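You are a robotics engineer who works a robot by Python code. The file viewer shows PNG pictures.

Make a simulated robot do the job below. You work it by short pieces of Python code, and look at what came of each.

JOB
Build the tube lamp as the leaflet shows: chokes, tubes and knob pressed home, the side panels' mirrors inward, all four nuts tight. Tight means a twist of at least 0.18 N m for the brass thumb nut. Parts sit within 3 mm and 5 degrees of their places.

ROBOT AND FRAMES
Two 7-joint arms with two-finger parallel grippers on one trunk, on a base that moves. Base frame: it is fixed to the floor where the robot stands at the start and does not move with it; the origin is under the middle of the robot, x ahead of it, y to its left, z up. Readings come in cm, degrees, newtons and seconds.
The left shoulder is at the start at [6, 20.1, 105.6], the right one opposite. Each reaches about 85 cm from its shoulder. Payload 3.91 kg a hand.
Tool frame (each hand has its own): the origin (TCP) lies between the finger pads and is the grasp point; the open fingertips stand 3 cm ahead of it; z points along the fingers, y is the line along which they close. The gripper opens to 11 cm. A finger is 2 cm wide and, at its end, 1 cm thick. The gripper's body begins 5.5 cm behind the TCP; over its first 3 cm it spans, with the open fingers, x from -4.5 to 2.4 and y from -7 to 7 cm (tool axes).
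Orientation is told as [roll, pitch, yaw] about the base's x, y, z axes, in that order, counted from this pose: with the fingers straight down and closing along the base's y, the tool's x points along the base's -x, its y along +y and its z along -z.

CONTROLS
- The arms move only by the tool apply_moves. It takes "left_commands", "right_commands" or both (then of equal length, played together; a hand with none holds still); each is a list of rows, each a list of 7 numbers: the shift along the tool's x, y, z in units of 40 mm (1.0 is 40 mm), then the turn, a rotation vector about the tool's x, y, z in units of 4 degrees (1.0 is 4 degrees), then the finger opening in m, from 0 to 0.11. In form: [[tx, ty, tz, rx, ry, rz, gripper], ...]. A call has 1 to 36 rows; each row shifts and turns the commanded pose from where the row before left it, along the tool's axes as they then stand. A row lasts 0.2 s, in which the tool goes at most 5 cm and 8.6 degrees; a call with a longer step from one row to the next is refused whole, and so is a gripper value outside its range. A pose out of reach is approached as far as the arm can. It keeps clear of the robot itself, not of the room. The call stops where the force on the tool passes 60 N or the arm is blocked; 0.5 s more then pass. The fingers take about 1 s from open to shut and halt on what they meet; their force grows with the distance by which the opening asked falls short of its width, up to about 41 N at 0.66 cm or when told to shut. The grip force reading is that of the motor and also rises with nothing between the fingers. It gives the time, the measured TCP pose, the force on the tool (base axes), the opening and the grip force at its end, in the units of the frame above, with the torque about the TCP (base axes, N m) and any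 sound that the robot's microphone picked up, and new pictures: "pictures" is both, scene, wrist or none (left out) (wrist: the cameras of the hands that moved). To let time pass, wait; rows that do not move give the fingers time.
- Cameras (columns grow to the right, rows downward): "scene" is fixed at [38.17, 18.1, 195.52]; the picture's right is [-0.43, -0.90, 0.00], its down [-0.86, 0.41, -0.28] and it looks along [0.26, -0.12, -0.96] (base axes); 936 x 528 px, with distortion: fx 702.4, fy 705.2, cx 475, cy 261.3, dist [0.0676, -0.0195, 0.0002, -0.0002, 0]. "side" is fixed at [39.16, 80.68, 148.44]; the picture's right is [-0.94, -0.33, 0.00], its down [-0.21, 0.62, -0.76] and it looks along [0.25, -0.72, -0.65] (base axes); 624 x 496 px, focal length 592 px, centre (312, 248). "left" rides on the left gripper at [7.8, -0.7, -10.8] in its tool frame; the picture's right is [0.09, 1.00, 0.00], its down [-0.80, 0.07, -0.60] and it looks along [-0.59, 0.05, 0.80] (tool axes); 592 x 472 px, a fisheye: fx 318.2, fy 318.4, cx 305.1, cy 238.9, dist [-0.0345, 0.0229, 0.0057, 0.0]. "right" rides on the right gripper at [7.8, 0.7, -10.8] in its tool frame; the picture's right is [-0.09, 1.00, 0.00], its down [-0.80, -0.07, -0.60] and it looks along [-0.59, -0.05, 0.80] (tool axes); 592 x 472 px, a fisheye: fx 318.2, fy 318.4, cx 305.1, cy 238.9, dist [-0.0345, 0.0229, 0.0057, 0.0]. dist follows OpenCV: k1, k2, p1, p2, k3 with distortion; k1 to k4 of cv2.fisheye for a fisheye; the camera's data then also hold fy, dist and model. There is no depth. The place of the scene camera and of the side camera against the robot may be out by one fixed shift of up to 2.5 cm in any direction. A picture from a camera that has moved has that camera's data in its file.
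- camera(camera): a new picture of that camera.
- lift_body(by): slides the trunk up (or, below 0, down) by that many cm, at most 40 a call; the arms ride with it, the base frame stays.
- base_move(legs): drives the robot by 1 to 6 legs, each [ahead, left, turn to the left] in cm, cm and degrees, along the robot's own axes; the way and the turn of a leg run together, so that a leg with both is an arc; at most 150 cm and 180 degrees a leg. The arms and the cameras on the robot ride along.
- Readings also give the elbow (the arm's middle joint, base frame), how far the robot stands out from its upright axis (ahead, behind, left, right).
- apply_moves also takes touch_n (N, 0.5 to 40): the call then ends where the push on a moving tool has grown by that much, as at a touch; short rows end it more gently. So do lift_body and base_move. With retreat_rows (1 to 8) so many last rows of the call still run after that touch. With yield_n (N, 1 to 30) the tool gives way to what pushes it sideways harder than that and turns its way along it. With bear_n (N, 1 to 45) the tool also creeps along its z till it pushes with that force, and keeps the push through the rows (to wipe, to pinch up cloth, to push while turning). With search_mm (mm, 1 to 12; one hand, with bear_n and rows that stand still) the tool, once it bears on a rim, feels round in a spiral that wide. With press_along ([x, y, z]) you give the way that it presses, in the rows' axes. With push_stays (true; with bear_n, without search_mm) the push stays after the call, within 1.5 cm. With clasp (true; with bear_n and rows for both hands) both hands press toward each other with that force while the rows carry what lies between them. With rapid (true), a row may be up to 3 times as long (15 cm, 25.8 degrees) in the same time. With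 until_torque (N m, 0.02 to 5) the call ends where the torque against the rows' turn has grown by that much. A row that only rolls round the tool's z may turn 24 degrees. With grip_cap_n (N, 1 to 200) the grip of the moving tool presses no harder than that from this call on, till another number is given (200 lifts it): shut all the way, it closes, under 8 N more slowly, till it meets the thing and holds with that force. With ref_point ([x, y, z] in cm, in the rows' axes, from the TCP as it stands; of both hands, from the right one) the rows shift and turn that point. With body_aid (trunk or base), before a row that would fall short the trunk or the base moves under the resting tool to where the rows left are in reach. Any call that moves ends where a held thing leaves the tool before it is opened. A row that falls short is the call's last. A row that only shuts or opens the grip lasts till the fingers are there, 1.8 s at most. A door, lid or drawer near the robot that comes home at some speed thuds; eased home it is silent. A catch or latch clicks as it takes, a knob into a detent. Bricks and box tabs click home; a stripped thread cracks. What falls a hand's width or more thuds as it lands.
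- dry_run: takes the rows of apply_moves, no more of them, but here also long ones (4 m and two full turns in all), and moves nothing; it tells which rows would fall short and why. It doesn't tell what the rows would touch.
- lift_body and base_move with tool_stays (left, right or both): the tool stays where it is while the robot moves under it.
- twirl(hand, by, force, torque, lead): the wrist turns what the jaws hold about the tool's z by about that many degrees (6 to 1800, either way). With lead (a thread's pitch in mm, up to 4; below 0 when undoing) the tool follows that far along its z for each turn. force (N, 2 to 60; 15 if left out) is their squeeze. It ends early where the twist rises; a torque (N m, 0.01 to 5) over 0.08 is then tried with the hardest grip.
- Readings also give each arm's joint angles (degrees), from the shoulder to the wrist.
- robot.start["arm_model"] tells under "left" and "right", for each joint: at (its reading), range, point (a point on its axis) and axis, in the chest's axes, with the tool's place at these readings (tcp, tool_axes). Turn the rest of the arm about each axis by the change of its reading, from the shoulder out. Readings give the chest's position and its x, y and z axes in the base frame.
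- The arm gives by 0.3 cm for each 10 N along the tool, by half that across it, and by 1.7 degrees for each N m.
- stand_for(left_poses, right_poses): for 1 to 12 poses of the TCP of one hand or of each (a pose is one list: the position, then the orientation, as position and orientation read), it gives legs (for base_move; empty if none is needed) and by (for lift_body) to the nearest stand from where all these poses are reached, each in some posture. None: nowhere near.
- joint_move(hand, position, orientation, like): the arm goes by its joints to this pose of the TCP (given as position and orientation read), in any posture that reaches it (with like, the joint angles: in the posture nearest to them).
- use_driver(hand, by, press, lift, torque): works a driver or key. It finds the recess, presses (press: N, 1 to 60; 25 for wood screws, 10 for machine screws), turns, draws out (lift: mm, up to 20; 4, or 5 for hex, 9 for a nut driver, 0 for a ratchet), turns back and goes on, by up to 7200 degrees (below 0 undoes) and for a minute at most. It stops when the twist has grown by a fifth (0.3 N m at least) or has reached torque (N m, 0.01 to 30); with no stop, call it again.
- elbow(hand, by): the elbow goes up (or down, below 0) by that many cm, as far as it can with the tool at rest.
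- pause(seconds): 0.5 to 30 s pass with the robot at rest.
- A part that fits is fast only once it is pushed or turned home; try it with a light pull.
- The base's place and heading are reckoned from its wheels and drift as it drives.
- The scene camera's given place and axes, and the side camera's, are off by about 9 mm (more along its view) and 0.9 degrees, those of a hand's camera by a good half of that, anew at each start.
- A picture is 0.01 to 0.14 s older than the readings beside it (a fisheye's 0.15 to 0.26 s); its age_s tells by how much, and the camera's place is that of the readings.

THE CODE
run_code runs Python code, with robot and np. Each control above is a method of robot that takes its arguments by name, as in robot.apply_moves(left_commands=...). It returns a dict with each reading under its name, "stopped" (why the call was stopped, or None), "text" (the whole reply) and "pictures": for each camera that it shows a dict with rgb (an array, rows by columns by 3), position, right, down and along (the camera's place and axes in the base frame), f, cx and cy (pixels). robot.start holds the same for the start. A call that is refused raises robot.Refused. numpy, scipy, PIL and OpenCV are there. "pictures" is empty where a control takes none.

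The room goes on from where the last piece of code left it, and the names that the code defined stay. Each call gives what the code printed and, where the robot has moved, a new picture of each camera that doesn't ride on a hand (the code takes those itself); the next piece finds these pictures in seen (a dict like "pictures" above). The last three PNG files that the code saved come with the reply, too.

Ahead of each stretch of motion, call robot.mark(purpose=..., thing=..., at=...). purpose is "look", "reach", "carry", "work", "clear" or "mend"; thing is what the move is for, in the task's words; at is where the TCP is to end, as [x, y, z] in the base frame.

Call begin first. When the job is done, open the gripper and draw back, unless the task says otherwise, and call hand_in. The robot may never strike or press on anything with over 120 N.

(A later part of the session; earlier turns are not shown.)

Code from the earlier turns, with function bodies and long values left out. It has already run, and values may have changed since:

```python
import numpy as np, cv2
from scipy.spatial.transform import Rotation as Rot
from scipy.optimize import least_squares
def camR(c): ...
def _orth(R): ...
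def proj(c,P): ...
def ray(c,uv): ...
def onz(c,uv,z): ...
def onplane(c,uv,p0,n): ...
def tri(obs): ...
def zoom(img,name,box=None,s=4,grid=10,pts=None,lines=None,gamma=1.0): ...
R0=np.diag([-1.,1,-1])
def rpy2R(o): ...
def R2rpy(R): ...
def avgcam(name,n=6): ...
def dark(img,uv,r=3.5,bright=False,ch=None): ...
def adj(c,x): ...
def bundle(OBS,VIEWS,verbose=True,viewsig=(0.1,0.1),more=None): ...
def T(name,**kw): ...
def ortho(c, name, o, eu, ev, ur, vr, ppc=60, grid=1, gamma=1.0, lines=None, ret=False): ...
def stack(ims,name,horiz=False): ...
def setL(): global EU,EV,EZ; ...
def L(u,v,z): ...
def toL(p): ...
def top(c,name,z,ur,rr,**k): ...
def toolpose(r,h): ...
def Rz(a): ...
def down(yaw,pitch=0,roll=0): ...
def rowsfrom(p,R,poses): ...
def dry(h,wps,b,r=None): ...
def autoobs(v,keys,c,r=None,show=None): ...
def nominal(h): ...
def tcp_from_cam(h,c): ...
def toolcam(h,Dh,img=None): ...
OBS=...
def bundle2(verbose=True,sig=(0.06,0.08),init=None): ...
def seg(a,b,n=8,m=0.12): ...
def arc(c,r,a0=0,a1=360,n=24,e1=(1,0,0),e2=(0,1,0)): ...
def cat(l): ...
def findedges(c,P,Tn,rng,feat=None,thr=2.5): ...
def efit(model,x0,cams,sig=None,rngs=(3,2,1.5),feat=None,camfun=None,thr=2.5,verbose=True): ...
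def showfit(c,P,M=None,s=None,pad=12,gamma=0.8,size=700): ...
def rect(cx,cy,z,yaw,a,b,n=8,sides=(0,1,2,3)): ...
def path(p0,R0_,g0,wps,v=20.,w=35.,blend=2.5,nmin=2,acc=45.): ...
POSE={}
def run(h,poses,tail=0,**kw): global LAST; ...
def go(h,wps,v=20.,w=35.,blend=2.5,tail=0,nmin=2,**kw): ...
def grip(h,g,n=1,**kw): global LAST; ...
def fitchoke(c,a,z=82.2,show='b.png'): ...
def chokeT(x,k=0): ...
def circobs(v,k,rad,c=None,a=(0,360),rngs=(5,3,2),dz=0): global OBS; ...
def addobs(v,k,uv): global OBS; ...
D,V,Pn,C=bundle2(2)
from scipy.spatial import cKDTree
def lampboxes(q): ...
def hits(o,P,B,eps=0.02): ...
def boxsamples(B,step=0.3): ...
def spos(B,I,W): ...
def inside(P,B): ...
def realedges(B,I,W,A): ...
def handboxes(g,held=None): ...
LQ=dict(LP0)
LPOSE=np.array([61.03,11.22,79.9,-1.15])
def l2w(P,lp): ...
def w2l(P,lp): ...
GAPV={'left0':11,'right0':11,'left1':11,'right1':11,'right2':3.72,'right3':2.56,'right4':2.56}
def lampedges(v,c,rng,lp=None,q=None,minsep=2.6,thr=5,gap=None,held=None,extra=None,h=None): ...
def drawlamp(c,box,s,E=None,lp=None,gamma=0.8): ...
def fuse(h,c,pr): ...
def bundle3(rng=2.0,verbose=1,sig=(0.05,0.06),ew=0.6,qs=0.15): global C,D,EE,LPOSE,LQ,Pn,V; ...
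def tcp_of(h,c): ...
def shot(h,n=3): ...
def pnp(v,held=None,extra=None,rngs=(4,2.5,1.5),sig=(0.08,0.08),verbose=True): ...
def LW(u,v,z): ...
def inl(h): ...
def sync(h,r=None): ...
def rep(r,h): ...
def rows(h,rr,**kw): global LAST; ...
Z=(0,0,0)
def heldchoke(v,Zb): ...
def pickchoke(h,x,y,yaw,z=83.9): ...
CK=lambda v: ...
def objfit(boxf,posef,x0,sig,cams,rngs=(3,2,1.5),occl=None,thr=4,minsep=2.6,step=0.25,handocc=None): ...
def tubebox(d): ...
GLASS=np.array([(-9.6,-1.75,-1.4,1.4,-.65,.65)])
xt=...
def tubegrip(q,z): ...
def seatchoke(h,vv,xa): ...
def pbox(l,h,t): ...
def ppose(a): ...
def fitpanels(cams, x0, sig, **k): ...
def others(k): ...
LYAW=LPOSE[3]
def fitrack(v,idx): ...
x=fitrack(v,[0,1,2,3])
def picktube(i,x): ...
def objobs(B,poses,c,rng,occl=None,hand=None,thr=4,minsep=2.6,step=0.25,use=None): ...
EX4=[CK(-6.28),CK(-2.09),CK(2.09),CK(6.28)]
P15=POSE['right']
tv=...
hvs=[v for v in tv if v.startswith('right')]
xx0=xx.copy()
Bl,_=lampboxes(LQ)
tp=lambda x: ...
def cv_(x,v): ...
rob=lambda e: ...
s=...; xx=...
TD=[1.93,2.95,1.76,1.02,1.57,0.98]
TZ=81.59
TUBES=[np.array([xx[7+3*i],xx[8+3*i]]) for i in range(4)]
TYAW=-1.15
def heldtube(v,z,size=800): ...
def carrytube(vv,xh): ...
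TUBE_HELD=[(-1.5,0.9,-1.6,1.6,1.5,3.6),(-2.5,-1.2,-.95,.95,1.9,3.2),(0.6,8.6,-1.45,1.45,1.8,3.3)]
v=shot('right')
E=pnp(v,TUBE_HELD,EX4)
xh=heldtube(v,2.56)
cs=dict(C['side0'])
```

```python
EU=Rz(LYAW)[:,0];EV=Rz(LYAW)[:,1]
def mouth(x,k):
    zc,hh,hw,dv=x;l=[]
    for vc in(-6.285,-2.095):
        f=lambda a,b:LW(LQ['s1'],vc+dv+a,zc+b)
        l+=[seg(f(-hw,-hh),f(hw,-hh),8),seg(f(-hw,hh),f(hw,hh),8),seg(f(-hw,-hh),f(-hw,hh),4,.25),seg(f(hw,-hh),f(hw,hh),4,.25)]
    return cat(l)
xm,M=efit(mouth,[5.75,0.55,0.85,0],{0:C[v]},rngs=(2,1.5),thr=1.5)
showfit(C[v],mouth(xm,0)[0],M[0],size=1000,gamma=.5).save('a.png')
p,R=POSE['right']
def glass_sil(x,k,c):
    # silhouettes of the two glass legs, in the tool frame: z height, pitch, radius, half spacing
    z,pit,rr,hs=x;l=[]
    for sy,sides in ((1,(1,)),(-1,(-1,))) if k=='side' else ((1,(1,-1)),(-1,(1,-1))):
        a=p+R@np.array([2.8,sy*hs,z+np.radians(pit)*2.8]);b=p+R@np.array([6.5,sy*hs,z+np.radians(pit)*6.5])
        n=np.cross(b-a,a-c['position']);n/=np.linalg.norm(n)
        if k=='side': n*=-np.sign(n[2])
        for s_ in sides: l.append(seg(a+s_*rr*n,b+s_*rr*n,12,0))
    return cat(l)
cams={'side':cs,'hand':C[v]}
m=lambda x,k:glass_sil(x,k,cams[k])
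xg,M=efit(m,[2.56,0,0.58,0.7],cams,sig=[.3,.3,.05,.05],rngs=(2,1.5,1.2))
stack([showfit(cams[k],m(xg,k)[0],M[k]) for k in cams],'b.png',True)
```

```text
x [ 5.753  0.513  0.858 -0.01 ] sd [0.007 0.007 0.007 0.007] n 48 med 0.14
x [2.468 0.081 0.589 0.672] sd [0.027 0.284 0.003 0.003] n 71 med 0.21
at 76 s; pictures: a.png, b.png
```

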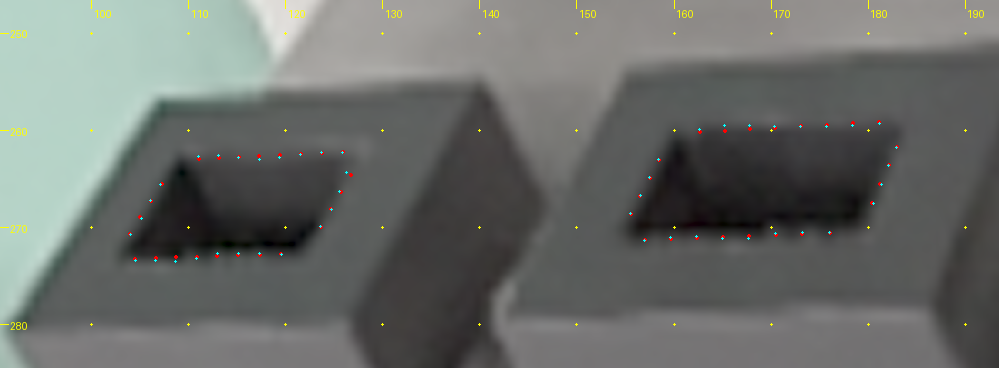

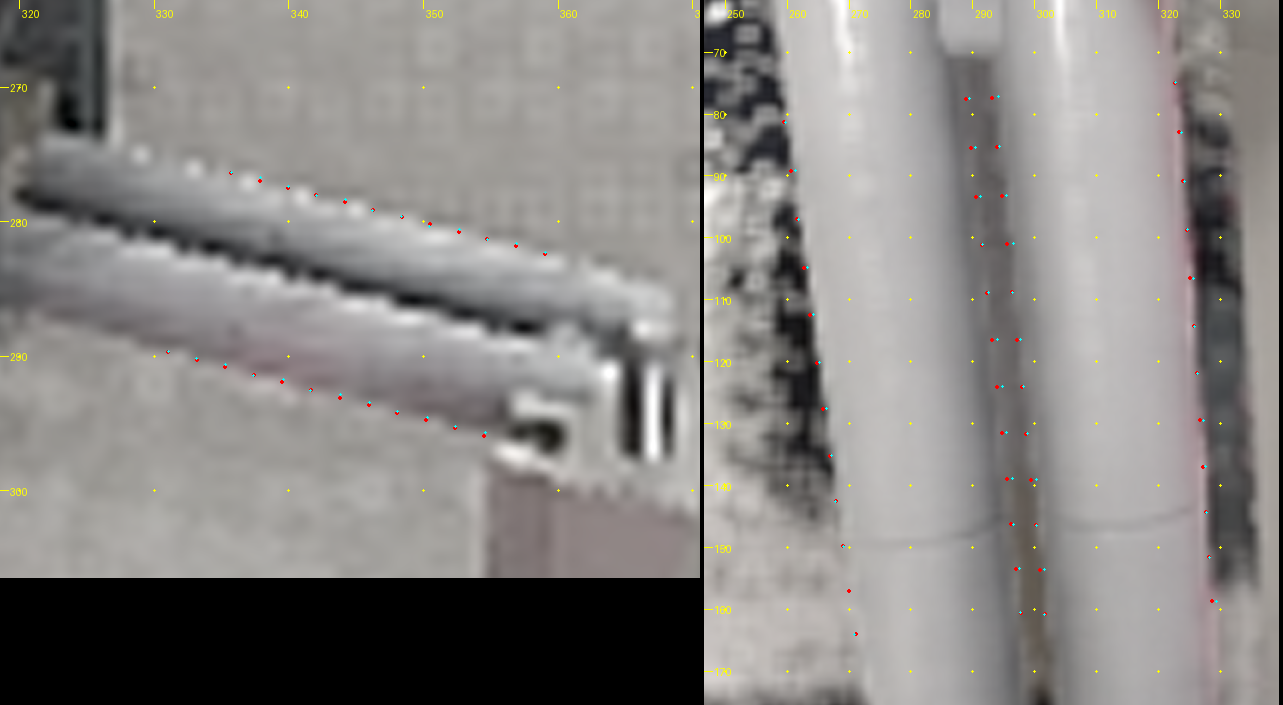

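```python
robot.mark(purpose='work',thing='tube',at=list(LW(0.7,6.27,8.27)))
r=go('right',[(LW(-0.6,6.26,8.27),LYAW,0),(LW(0.1,6.26,8.27),LYAW,0)],v=1.0,blend=0,touch_n=5,tail=1)
v=shot('right');E=pnp(v,TUBE_HELD,EX4)
zoom(C[v]['rgb'],'a.png',(250,190,370,310),8,gamma=0.6)
```

```text
t 77.0 stop: None | pos [61.29 17.59 88.22] [-0.03 -0.2  -1.37] lamp [0.02 6.31 8.11] F [-0.2, 0.2, 0.4] Tq [-0.01, 0.02, 0.03] gap 2.89 gf 41.1 q [-48.8, 68.8, 0.9, 68.9, -16.4, 58.6, 61.2] trunk 105.43
view right17
pnp [ 0.02 -0.06 -0.13 -0.16  0.1  -0.13] n 680 med 0.27 tcp in lamp [-0.07  6.37  8.21] [-0.04 -0.36 -1.2 ]
at 77 s; pictures: scene, side, a.png
```

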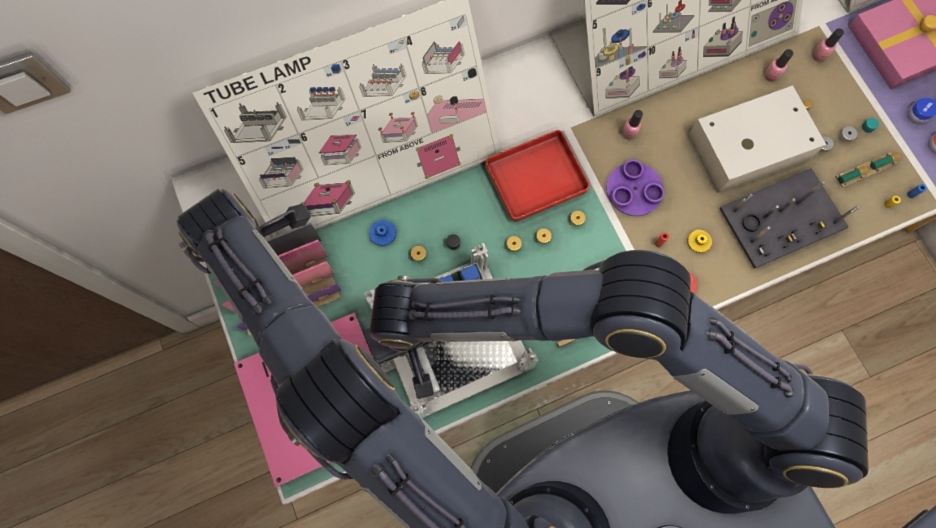

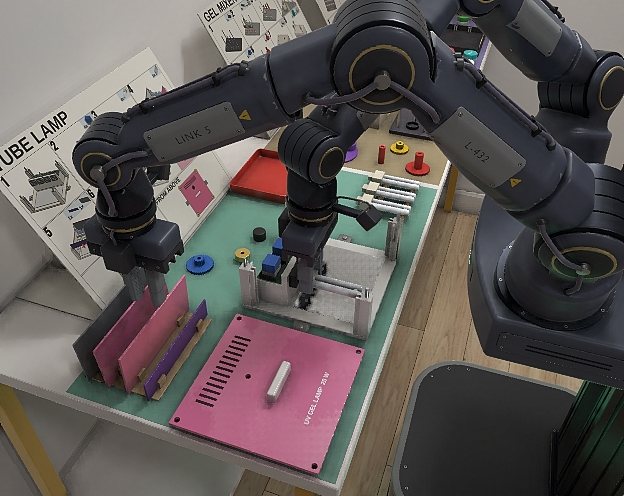

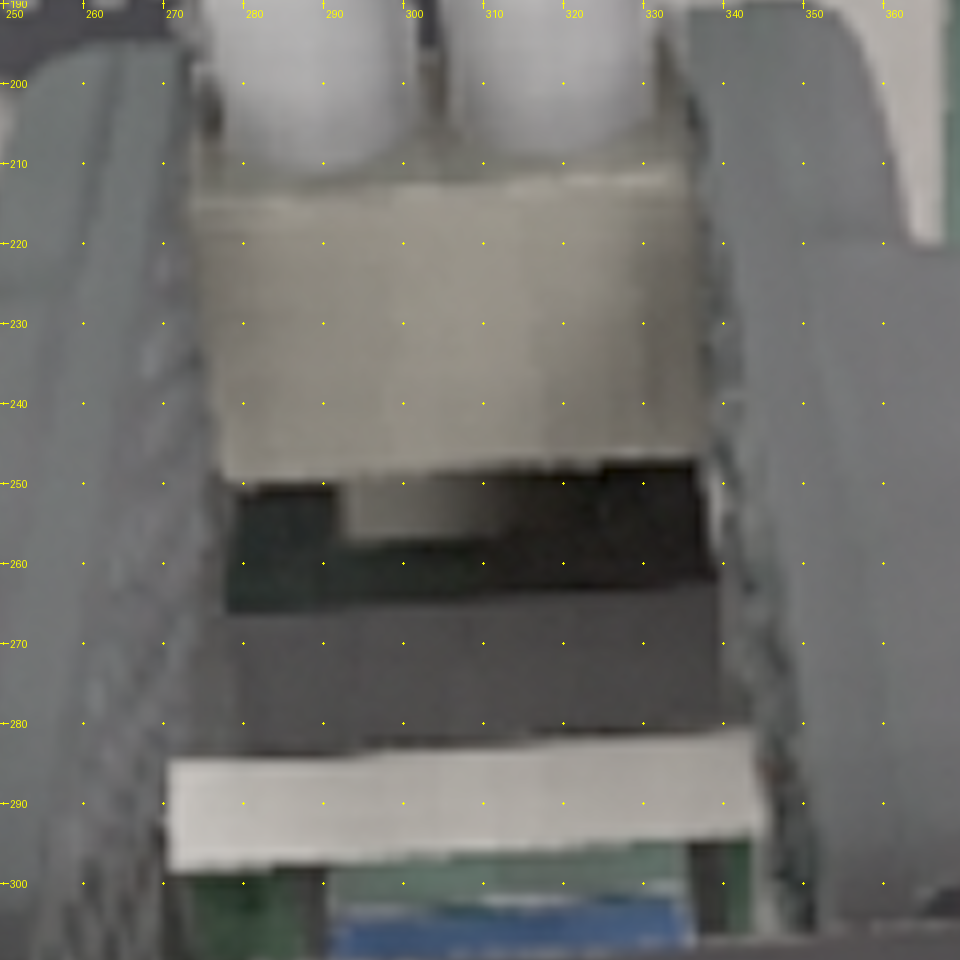

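```python
r=rows('right',[(-0.25,-0.04,0),(-0.25,0,0),(-0.2,0,0),(-0.15,0,0),(-0.12,0,0),Z,Z],touch_n=20)
v=shot('right');E=pnp(v,TUBE_HELD,EX4)
zoom(C[v]['rgb'],'a.png',(250,190,370,310),8,gamma=0.6)
```

```text
t 78.6 stop: None | pos [61.84 17.59 88.32] [-0.01  0.26 -1.1 ] lamp [0.57 6.33 8.21] F [-11.8, -2.9, 3.9] Tq [0.13, -0.18, 0.02] gap 2.89 gf 41.0 q [-48.1, 69.3, 1.1, 67.5, -16.3, 59.6, 60.1] trunk 105.45
   > heard: snap
view right18
pnp [-0.05  0.03 -0.04 -0.04  0.05  0.  ] n 539 med 0.25 tcp in lamp [0.57 6.29 8.27] [ 0.03  0.21 -1.07]
at 79 s; pictures: scene, side, a.png
```

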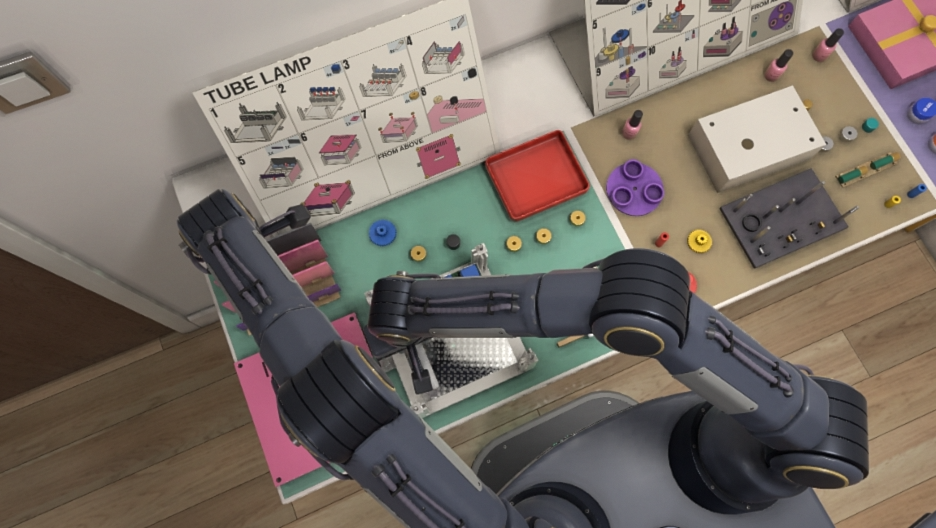

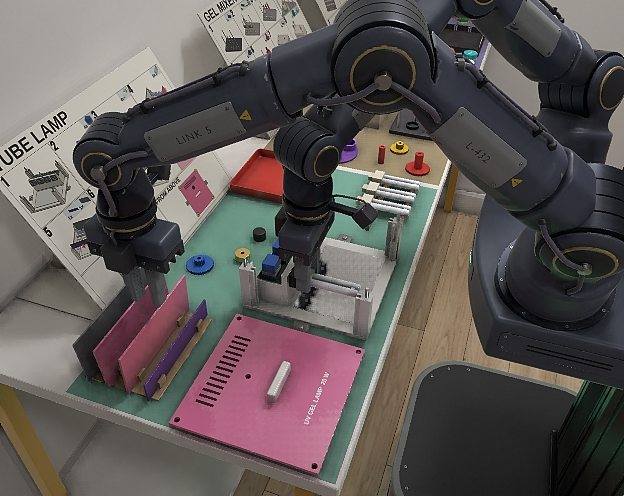

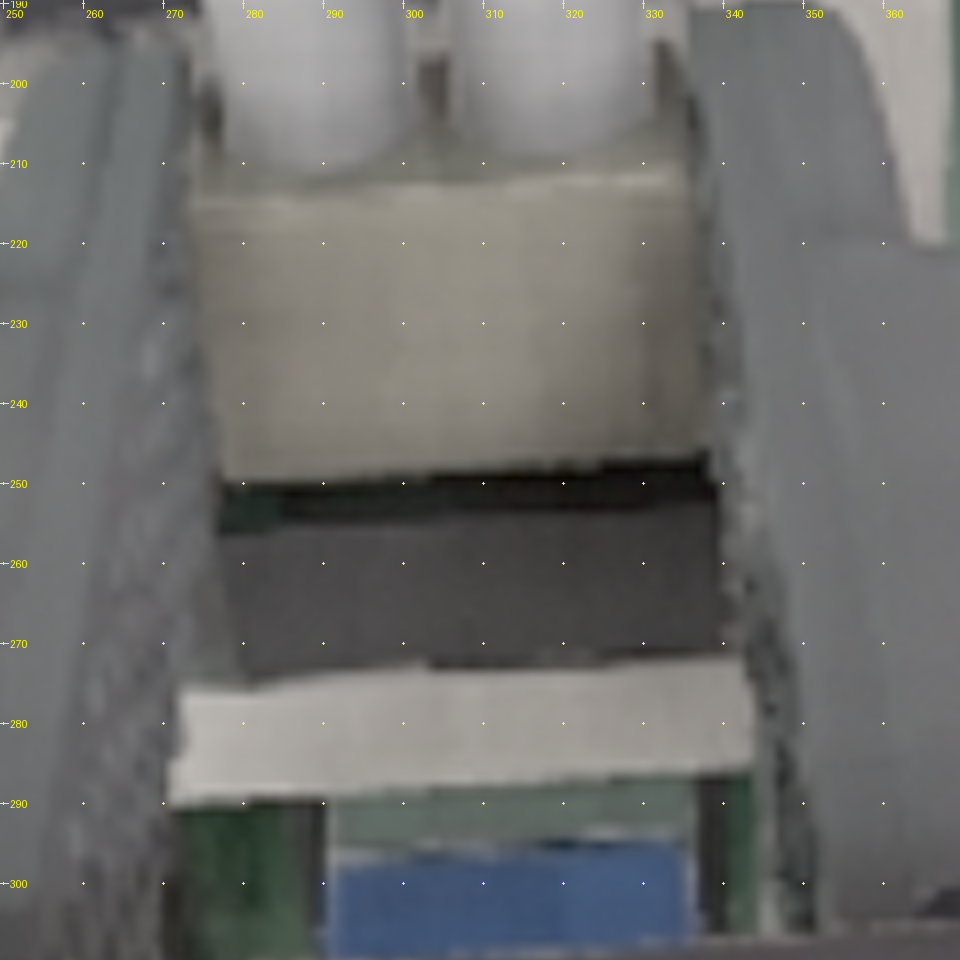

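```python
r=rows('right',[(0.22,0,0),(0.12,0,0),(0.06,0,0),Z,Z])
```

```text
t 79.7 stop: None | pos [61.83 17.59 88.32] [ 0.    0.21 -1.17] lamp [0.57 6.32 8.21] F [-4.9, -1.6, 2.5] Tq [0.02, 0.13, 0.04] gap 2.89 gf 41.1 q [-48.2, 69.2, 1.0, 67.8, -16.3, 59.5, 60.3] trunk 105.31
at 80 s; pictures: scene, side
```

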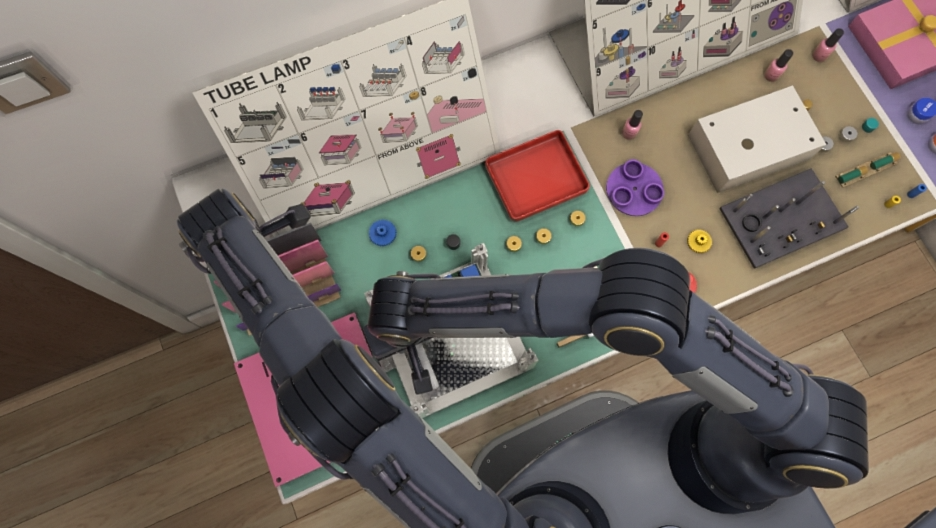

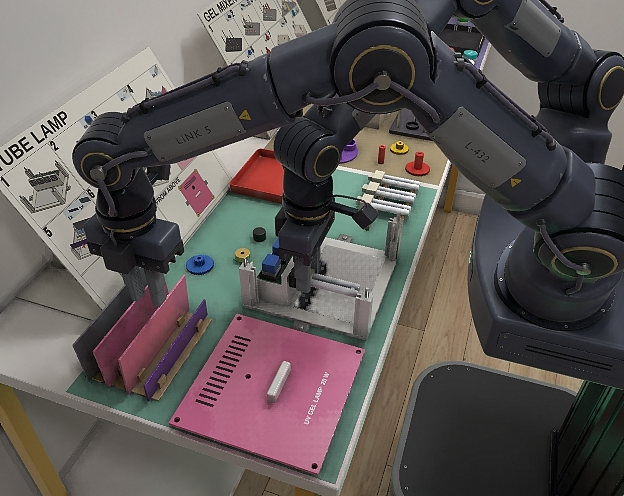

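```python
r=rows('right',[(0.2,0,0),(0.12,0,0),(0.08,0,0),Z,Z])
```

```text
t 80.8 stop: None | pos [61.74 17.55 88.37] [ 0.07 -0.01 -1.21] lamp [0.48 6.28 8.26] F [6.7, 0.7, -0.4] Tq [-0.06, 0.43, 0.11] gap 2.89 gf 40.9 q [-48.3, 69.0, 1.0, 68.2, -16.4, 59.1, 60.5] trunk 105.5
at 81 s; pictures: scene, side
```

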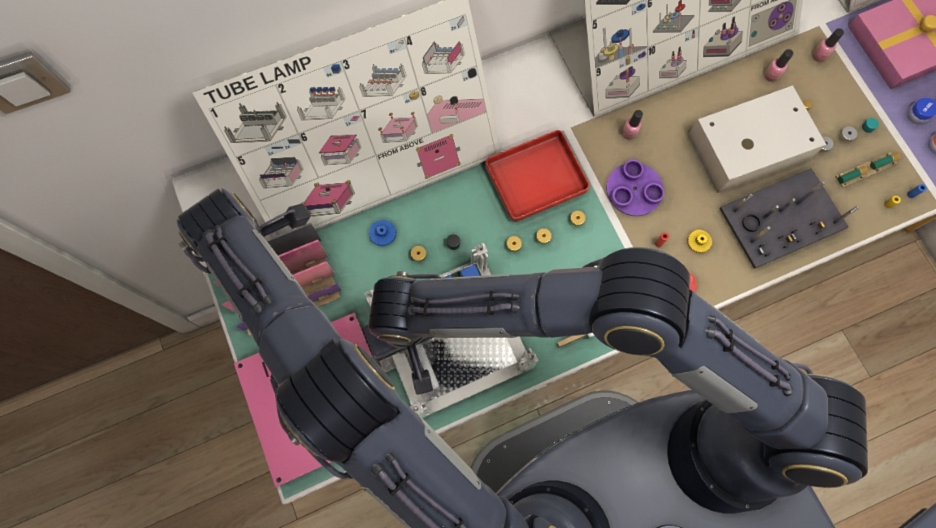

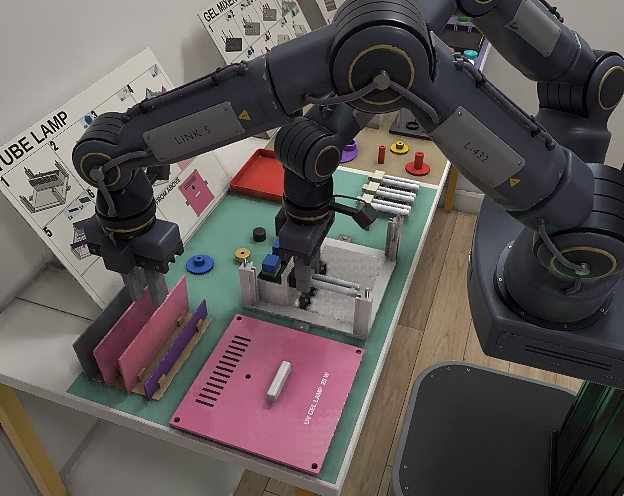

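```python
def fitrack(v,idx):
    x,show=objfit(lambda x:tubebox(TD),lambda x:[(Rz(TYAW+x[3]),np.array([TUBES[i][0]+x[0],TUBES[i][1]+x[1],x[2]])) for i in idx],[0,0,TZ,0],[.5,.5,.03,.5],{v:C[v]},occl=GLASS,rngs=(5,3,2,1.5),handocc={v:('right',GAPV[v])})
    show(v,pad=50,size=800).save('b.png');return x
def totube(i,g):
    p=POSE['right'][0]
    robot.mark(purpose='clear',thing='tube',at=[p[0],p[1],94])
    grip('right',g);p=POSE['right'][0];t=tubegrip(TUBES[i],86.6)
    robot.mark(purpose='reach',thing='tube',at=list(t))
    return go('right',[((p[0],p[1],93.8),LYAW,g),((t[0],t[1]+0.5,93.5),TYAW,3.45),(t,TYAW,3.45)],blend=2.0,tail=2)
r=totube(1,3.45)
v=shot('right');x=fitrack(v,[1,2,3])
```

```text
t 82.5 stop: None | pos [61.93 17.58 88.4 ] [-0.02  0.09 -1.29] lamp [0.67 6.32 8.29] F [-0.2, 0.7, 0.4] Tq [-0.03, -0.02, -0.01] gap 3.46 gf 0.0 q [-48.2, 69.1, 1.0, 67.8, -16.3, 59.5, 60.3] trunk 105.44
t 85.5 stop: None | pos [ 58.88 -10.45  86.34] [ 0.3   0.13 -1.16] lamp [ -1.83 -21.77   6.23] F [1.0, -0.5, 0.0] Tq [0.02, 0.0, 0.0] gap 3.46 gf 0.1 q [-28.2, 40.9, -8.0, 116.2, -24.4, 33.0, 44.7] trunk 105.42
view right19
x [-0.046, 0.008, 81.547, 0.091] 
sd [0.007, 0.005, 0.011, 0.142] med 0.33
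at 86 s; pictures: scene, side, b.png
```

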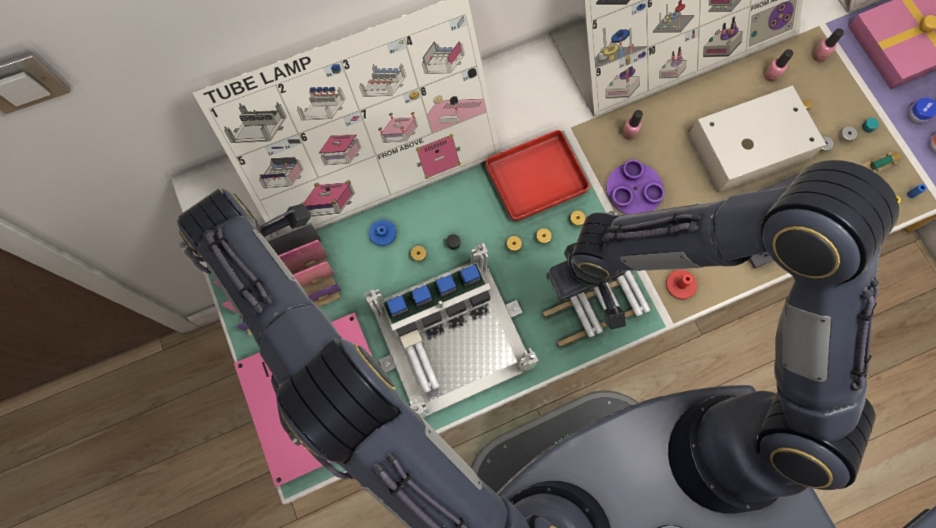

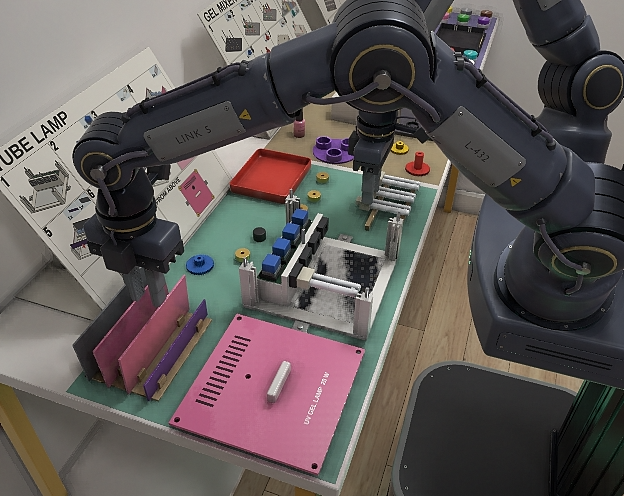

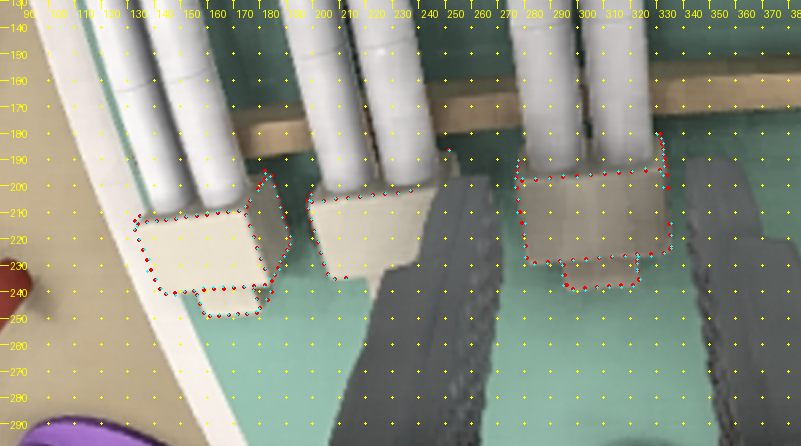

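```python
def tubeedges(x,k=0):
    X,Y,Zt,Lg=x;l=[]
    l+=[seg((X,Y-1.35,Zt-0.88),(X,Y-0.85,Zt-0.88),5),seg((X,Y+0.85,Zt-0.88),(X,Y+1.35,Zt-0.88),5),seg((X-1.02,Y-.7,Zt-.49),(X-1.02,Y+.7,Zt-.49),8)]
    l+=[seg((X,Y+s*.785,Zt-.49),(X-1.02,Y+s*.785,Zt-.49),4,.3) for s in(-1,1)]
    l+=[seg((X+Lg,Y+s*.67-.25,Zt),(X+Lg,Y+s*.67+.25,Zt),6,0) for s in(-1,1)]
    return cat(l)
REF=[]
for vv in ['right15','right16']:
    tc=toolcam('right',D['right'],C[vv]['rgb']);REF.append(efit(tubeedges,[-1.33,0,2.52,9.3],{0:tc},sig=[.2,.1,.005,1],rngs=(7,4,2,1.5),thr=1.5)[0])
REF=np.mean(REF,0);print('ref',REF)
def heldtube(v,z=2.55):
    tc=toolcam('right',D['right'],C[v]['rgb'])
    x,M=efit(tubeedges,[-1.3,0,z,REF[3]],{0:tc},sig=[.3,.1,.3,.002],rngs=(7,4,2,1.5),thr=1.5)
    showfit(tc,tubeedges(x)[0],M[0],size=800,pad=25).save('b.png');return x
def carrytube(vv,xh):
    p=POSE['right'][0];t=LW(-0.9,vv-0.05,10.2)
    robot.mark(purpose='carry',thing='tube',at=list(t))
    return go('right',[((p[0],p[1],95.0),LYAW,0),((t[0],t[1],95.0),LYAW,0),(t,LYAW,0)],blend=2.0,tail=2)
r=picktube(1,x)
if not r['stopped']:
    r=carrytube(2.095,None)
    TB=lambda v:(-7.7,2.0,v-1.55,v+1.55,4.8,6.7)
    EXT=EX4+[TB(6.28)]
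    v=shot('right');E=pnp(v,TUBE_HELD,EXT);xh=heldtube(v)
    drawlamp(C[v],(140,20,480,320),4,E).save('a.png')
```

```text
x [-1.344e+00 -5.000e-03  2.519e+00  9.427e+00] sd [0.007 0.01  0.005 0.008] n 38 med 0.16
x [-1.345e+00  2.000e-03  2.519e+00  9.341e+00] sd [0.007 0.012 0.005 0.009] n 36 med 0.23
ref [-1.34463990e+00 -1.67195714e-03  2.51944304e+00  9.38378832e+00]
t 86.8 stop: None | pos [ 59.23 -10.38  84.05] [-0.01 -0.35 -1.13] lamp [ -1.48 -21.69   3.94] F [0.5, 0.4, 0.6] Tq [-0.02, 0.0, -0.01] gap 3.46 gf 0.1 q [-28.3, 44.8, -9.4, 115.7, -25.5, 29.3, 45.7] trunk 105.42
t 87.6 stop: None | pos [ 59.29 -10.45  84.07] [-0.03 -0.33 -1.08] lamp [ -1.41 -21.76   3.96] F [0.8, 0.2, 0.5] Tq [0.02, 0.0, -0.02] gap 2.87 gf 41.4 q [-28.2, 44.9, -9.4, 115.6, -25.5, 29.3, 45.6] trunk 105.42
t 90.9 stop: None | pos [60.12 13.5  90.25] [-0.26  0.3  -1.13] lamp [-1.06  2.2  10.14] F [-1.1, -0.3, 0.4] Tq [-0.02, -0.04, -0.02] gap 2.88 gf 41.2 q [-47.5, 60.8, 0.3, 79.4, -16.4, 56.2, 60.1] trunk 105.49
view right20
pnp [-0.07  0.07  0.02 -0.34  0.04  0.02] n 890 med 0.38 tcp in lamp [-0.94  2.12 10.22] [-0.25 -0.04 -1.12]
x [-1.118e+00  2.000e-03  2.373e+00  9.384e+00] sd [0.008 0.008 0.015 0.002] n 29 med 0.26
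at 91 s; pictures: scene, side, b.png, a.png
```

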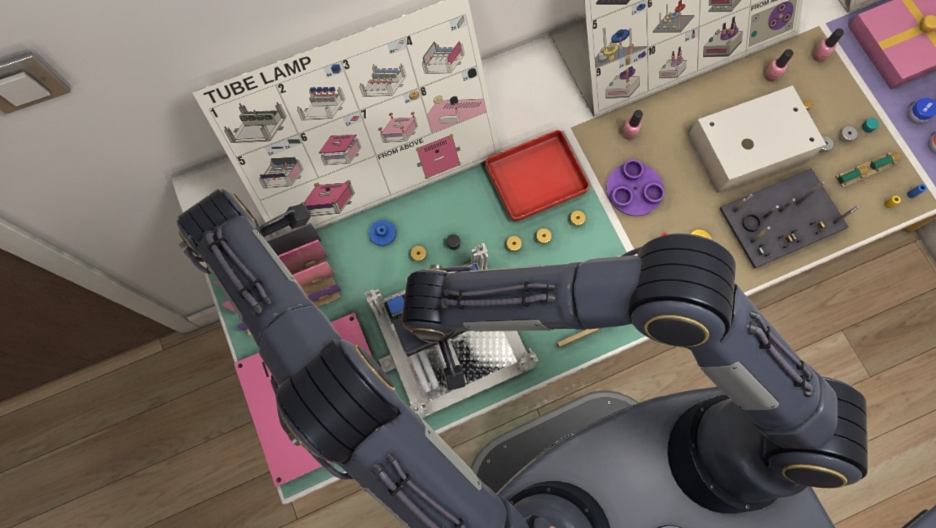

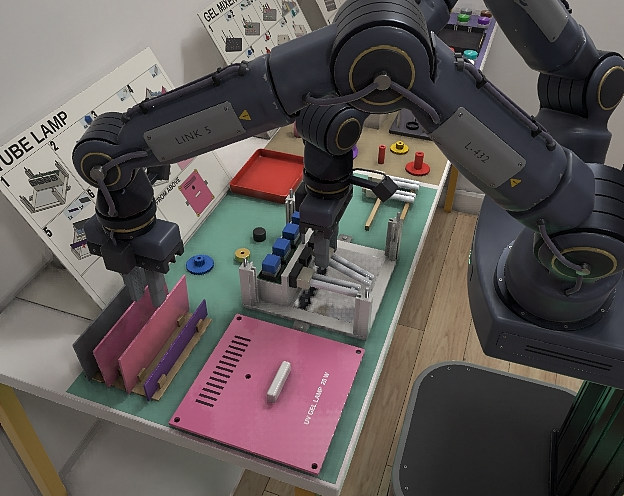

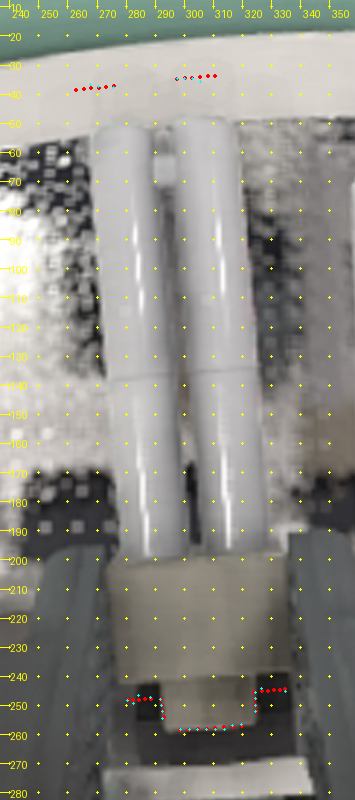

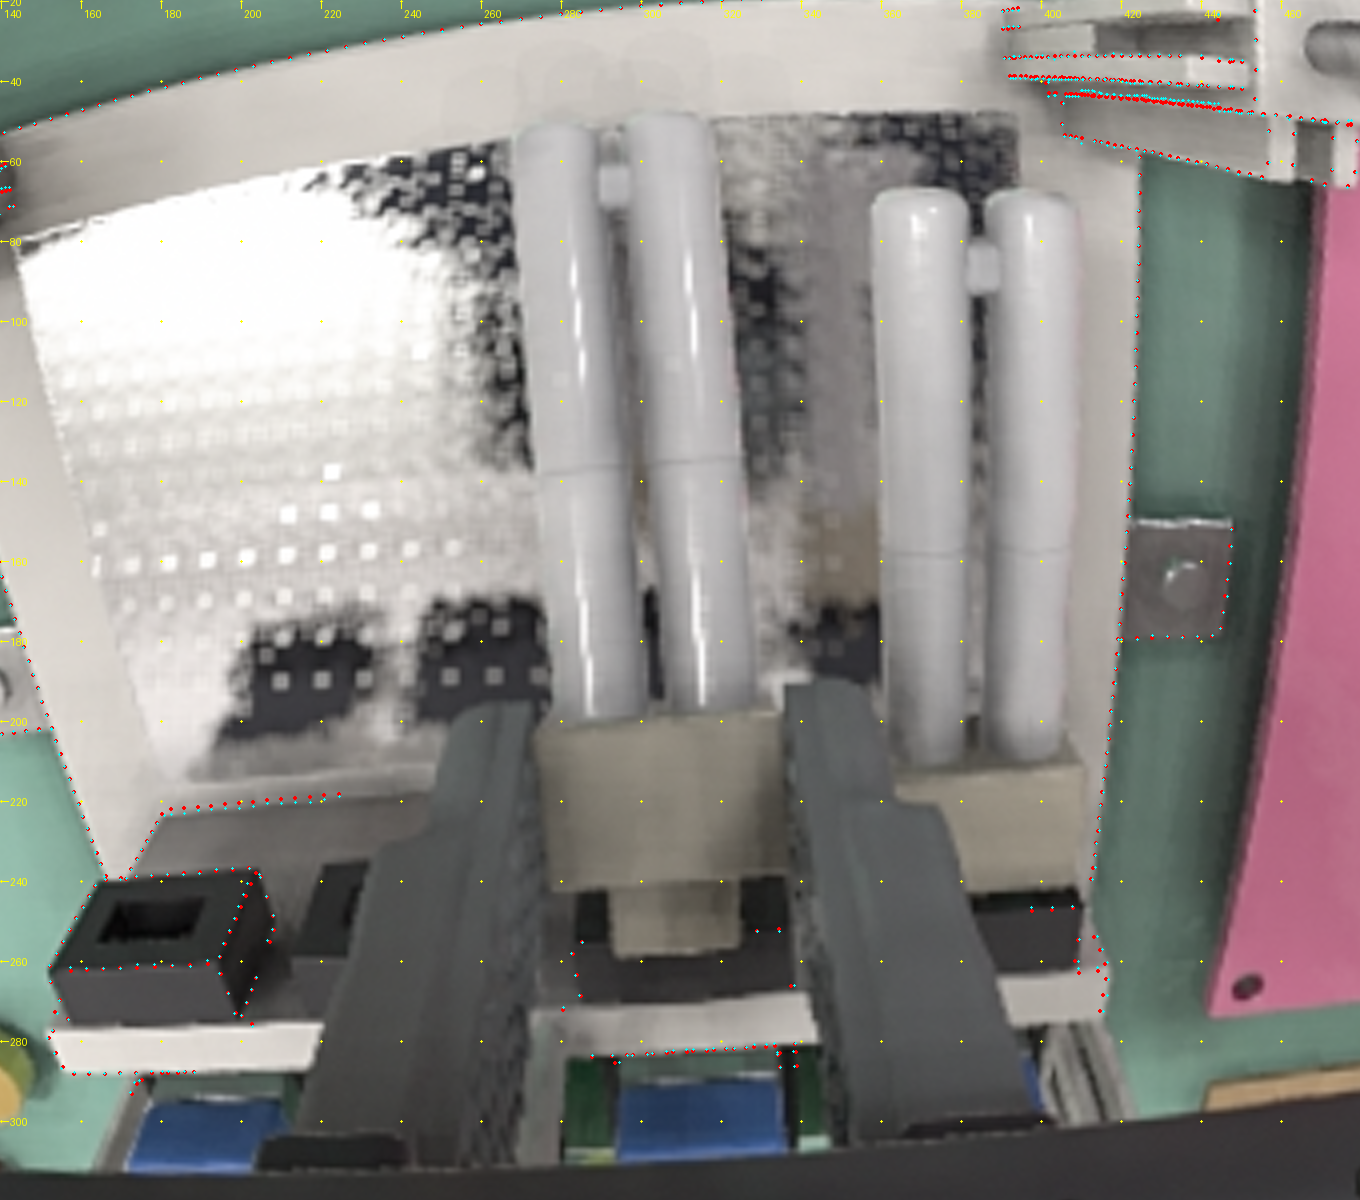

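```python
cs=dict(C['side0']);cs['rgb']=avgcam('side',3)[0]['rgb']
zoom(cs['rgb'],'c.png',(280,160,440,320),7,gamma=0.8)
tc=toolcam('right',D['right'],C[v]['rgb'])
def tpose(x): return (R0@Rot.from_euler('zy',[x[3],x[4]],degrees=True).as_matrix(),np.array(x[:3]))
p,R=POSE['right']
def tm(x,k):
    Q,o=tpose(x);W=lambda a:(o+Q@np.array(a)) if k=='hand' else p+R@(o+Q@np.array(a))
    c=cams[k];l=[]
    if k=='hand':
        l+=[seg(W((0,s*1.35,.88)),W((0,s*.85,.88)),5) for s in(-1,1)]+[seg(W((1.02,-.7,.49)),W((1.02,.7,.49)),8),seg(W((-1.95,-1.2,.88)),W((-1.95,1.2,.88)),8)]
        l+=[seg(W((0,s*.785,.49)),W((1.02,s*.785,.49)),4,.3) for s in(-1,1)]
    for sy in(-1,1):
        a,b=W((-3.5,sy*.672,0)),W((-8,sy*.672,0));n=np.cross(b-a,a-c['position']);n/=np.linalg.norm(n)
        if k=='side': n*=-np.sign(n[2])
        for s_ in ((sy,) if k=='side' else (-1,1)): l.append(seg(a+s_*.589*n,b+s_*.589*n,12,0))
    return cat(l)
cams={'side':cs,'hand':tc}
for a0 in(-15,-22):
    xg,M=efit(tm,[-1.1,0,2.2,0,a0],cams,sig=[.5,.1,.5,.5,10],rngs=(5,3,2,1.5))
stack([showfit(cams[k],tm(xg,k)[0],M[k]) for k in cams],'b.png',True)
```

```text
x [-1.1900e+00  7.0000e-03  2.4700e+00  4.2000e-02 -2.1155e+01] sd [0.018 0.006 0.032 0.064 0.359] n 103 med 0.25
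x [-1.1880e+00  7.0000e-03  2.4660e+00  4.1000e-02 -2.1231e+01] sd [0.017 0.006 0.031 0.065 0.346] n 103 med 0.23
at 91 s; pictures: c.png, b.png
```

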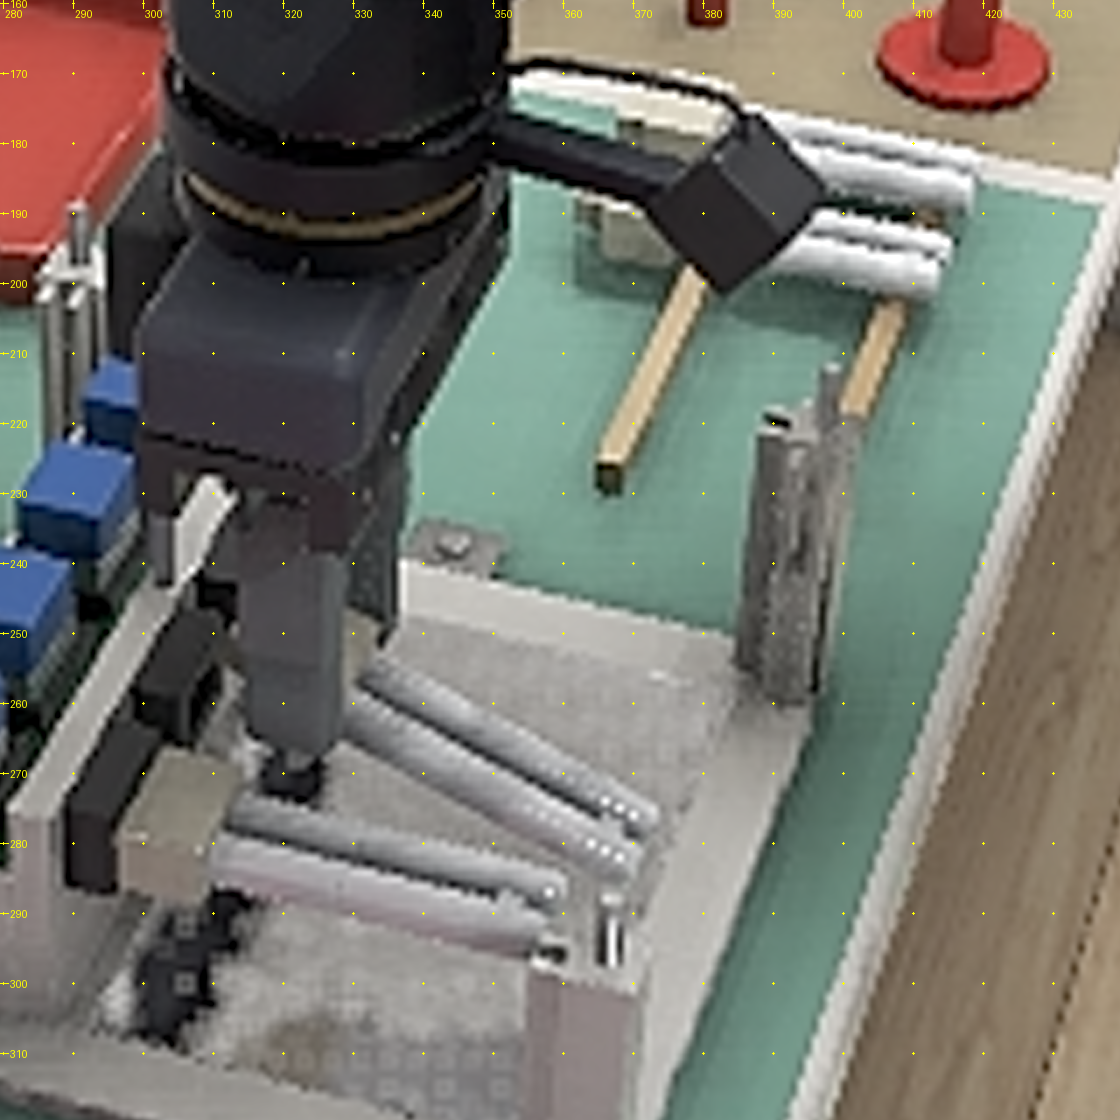

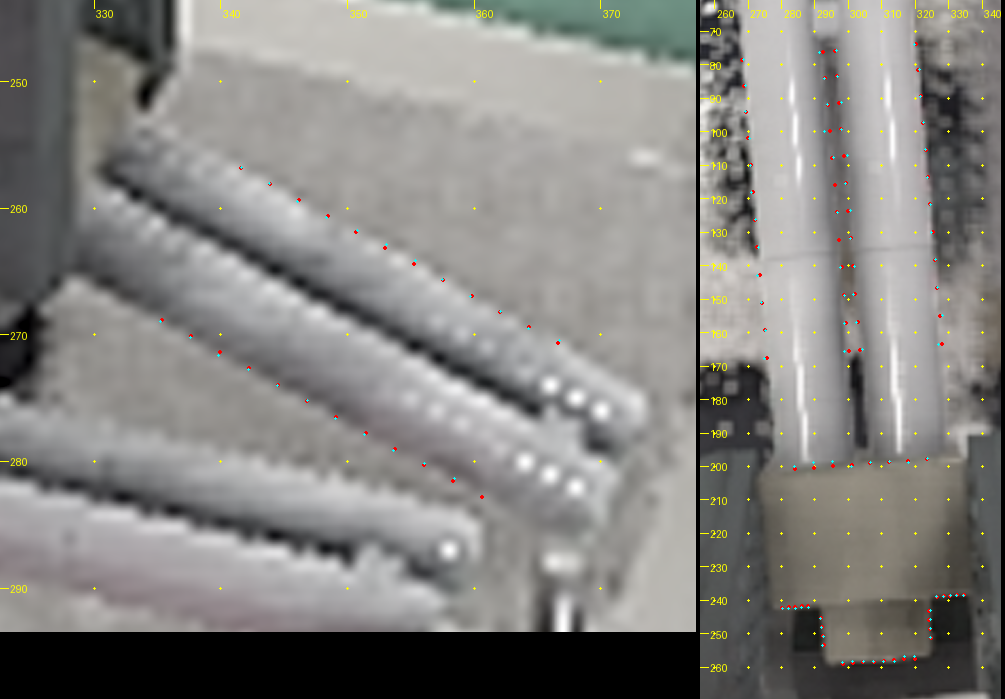

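```python
Q,o=tpose(xg)
def tool_for(Rt,pt):
    Rw=Rt@Q.T;return pt-Rw@o,Rw
q=TUBES[0]+np.array([-0.02,-0.9])
pe,Re=tool_for(Rz(TYAW),np.array([q[0],q[1],TZ+0.0]))
p=POSE['right'][0];print(pe,R2rpy(Re))
wps=[((p[0]+0.5,p[1],96.0),Re,0),((pe[0],pe[1],95.5),Re,0),(pe+[0,0,1.2],Re,0)]
d=robot.dry_run(right_commands=rowsfrom(*POSE['right'],wps+[(pe,Re,0)]))['text'];print(d)
if 'every row' in d:
    robot.mark(purpose='mend',thing='tube',at=list(pe))
    r=go('right',wps,v=15,blend=1.5,tail=1)
    v=shot('right');cs=dict(C['side0']);cs['rgb']=avgcam('side',2)[0]['rgb']
    tc=toolcam('right',D['right'],C[v]['rgb']);p,R=POSE['right'];cams={'side':cs,'hand':tc}
    xg2,M=efit(tm,xg,cams,sig=[.5,.1,.5,.5,10],rngs=(4,3,2,1.5))
    stack([showfit(cams[k],tm(xg2,k)[0],M[k],pad=30) for k in cams],'b.png',True)
```

```text
[60.41521611 -6.96346222 84.31851994] [ 9.93923338e-17  2.12309350e+01 -1.19096931e+00]
every row is in reach
t 94.3 stop: None | pos [60.43 -7.05 85.27] [-1.000e-02  2.134e+01 -1.200e+00] lamp [ -0.34 -18.34   5.16] F [0.1, 0.0, 1.6] Tq [0.0, -0.01, 0.01] gap 2.88 gf 41.1 q [-18.5, 53.4, 2.3, 95.0, -13.2, 59.4, 35.0] trunk 105.35
view right21
x [-1.2080e+00  7.0000e-03  2.5170e+00  1.9000e-02 -2.0312e+01] sd [0.014 0.005 0.025 0.058 0.28 ] n 105 med 0.23
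at 94 s; pictures: scene, side, b.png
```

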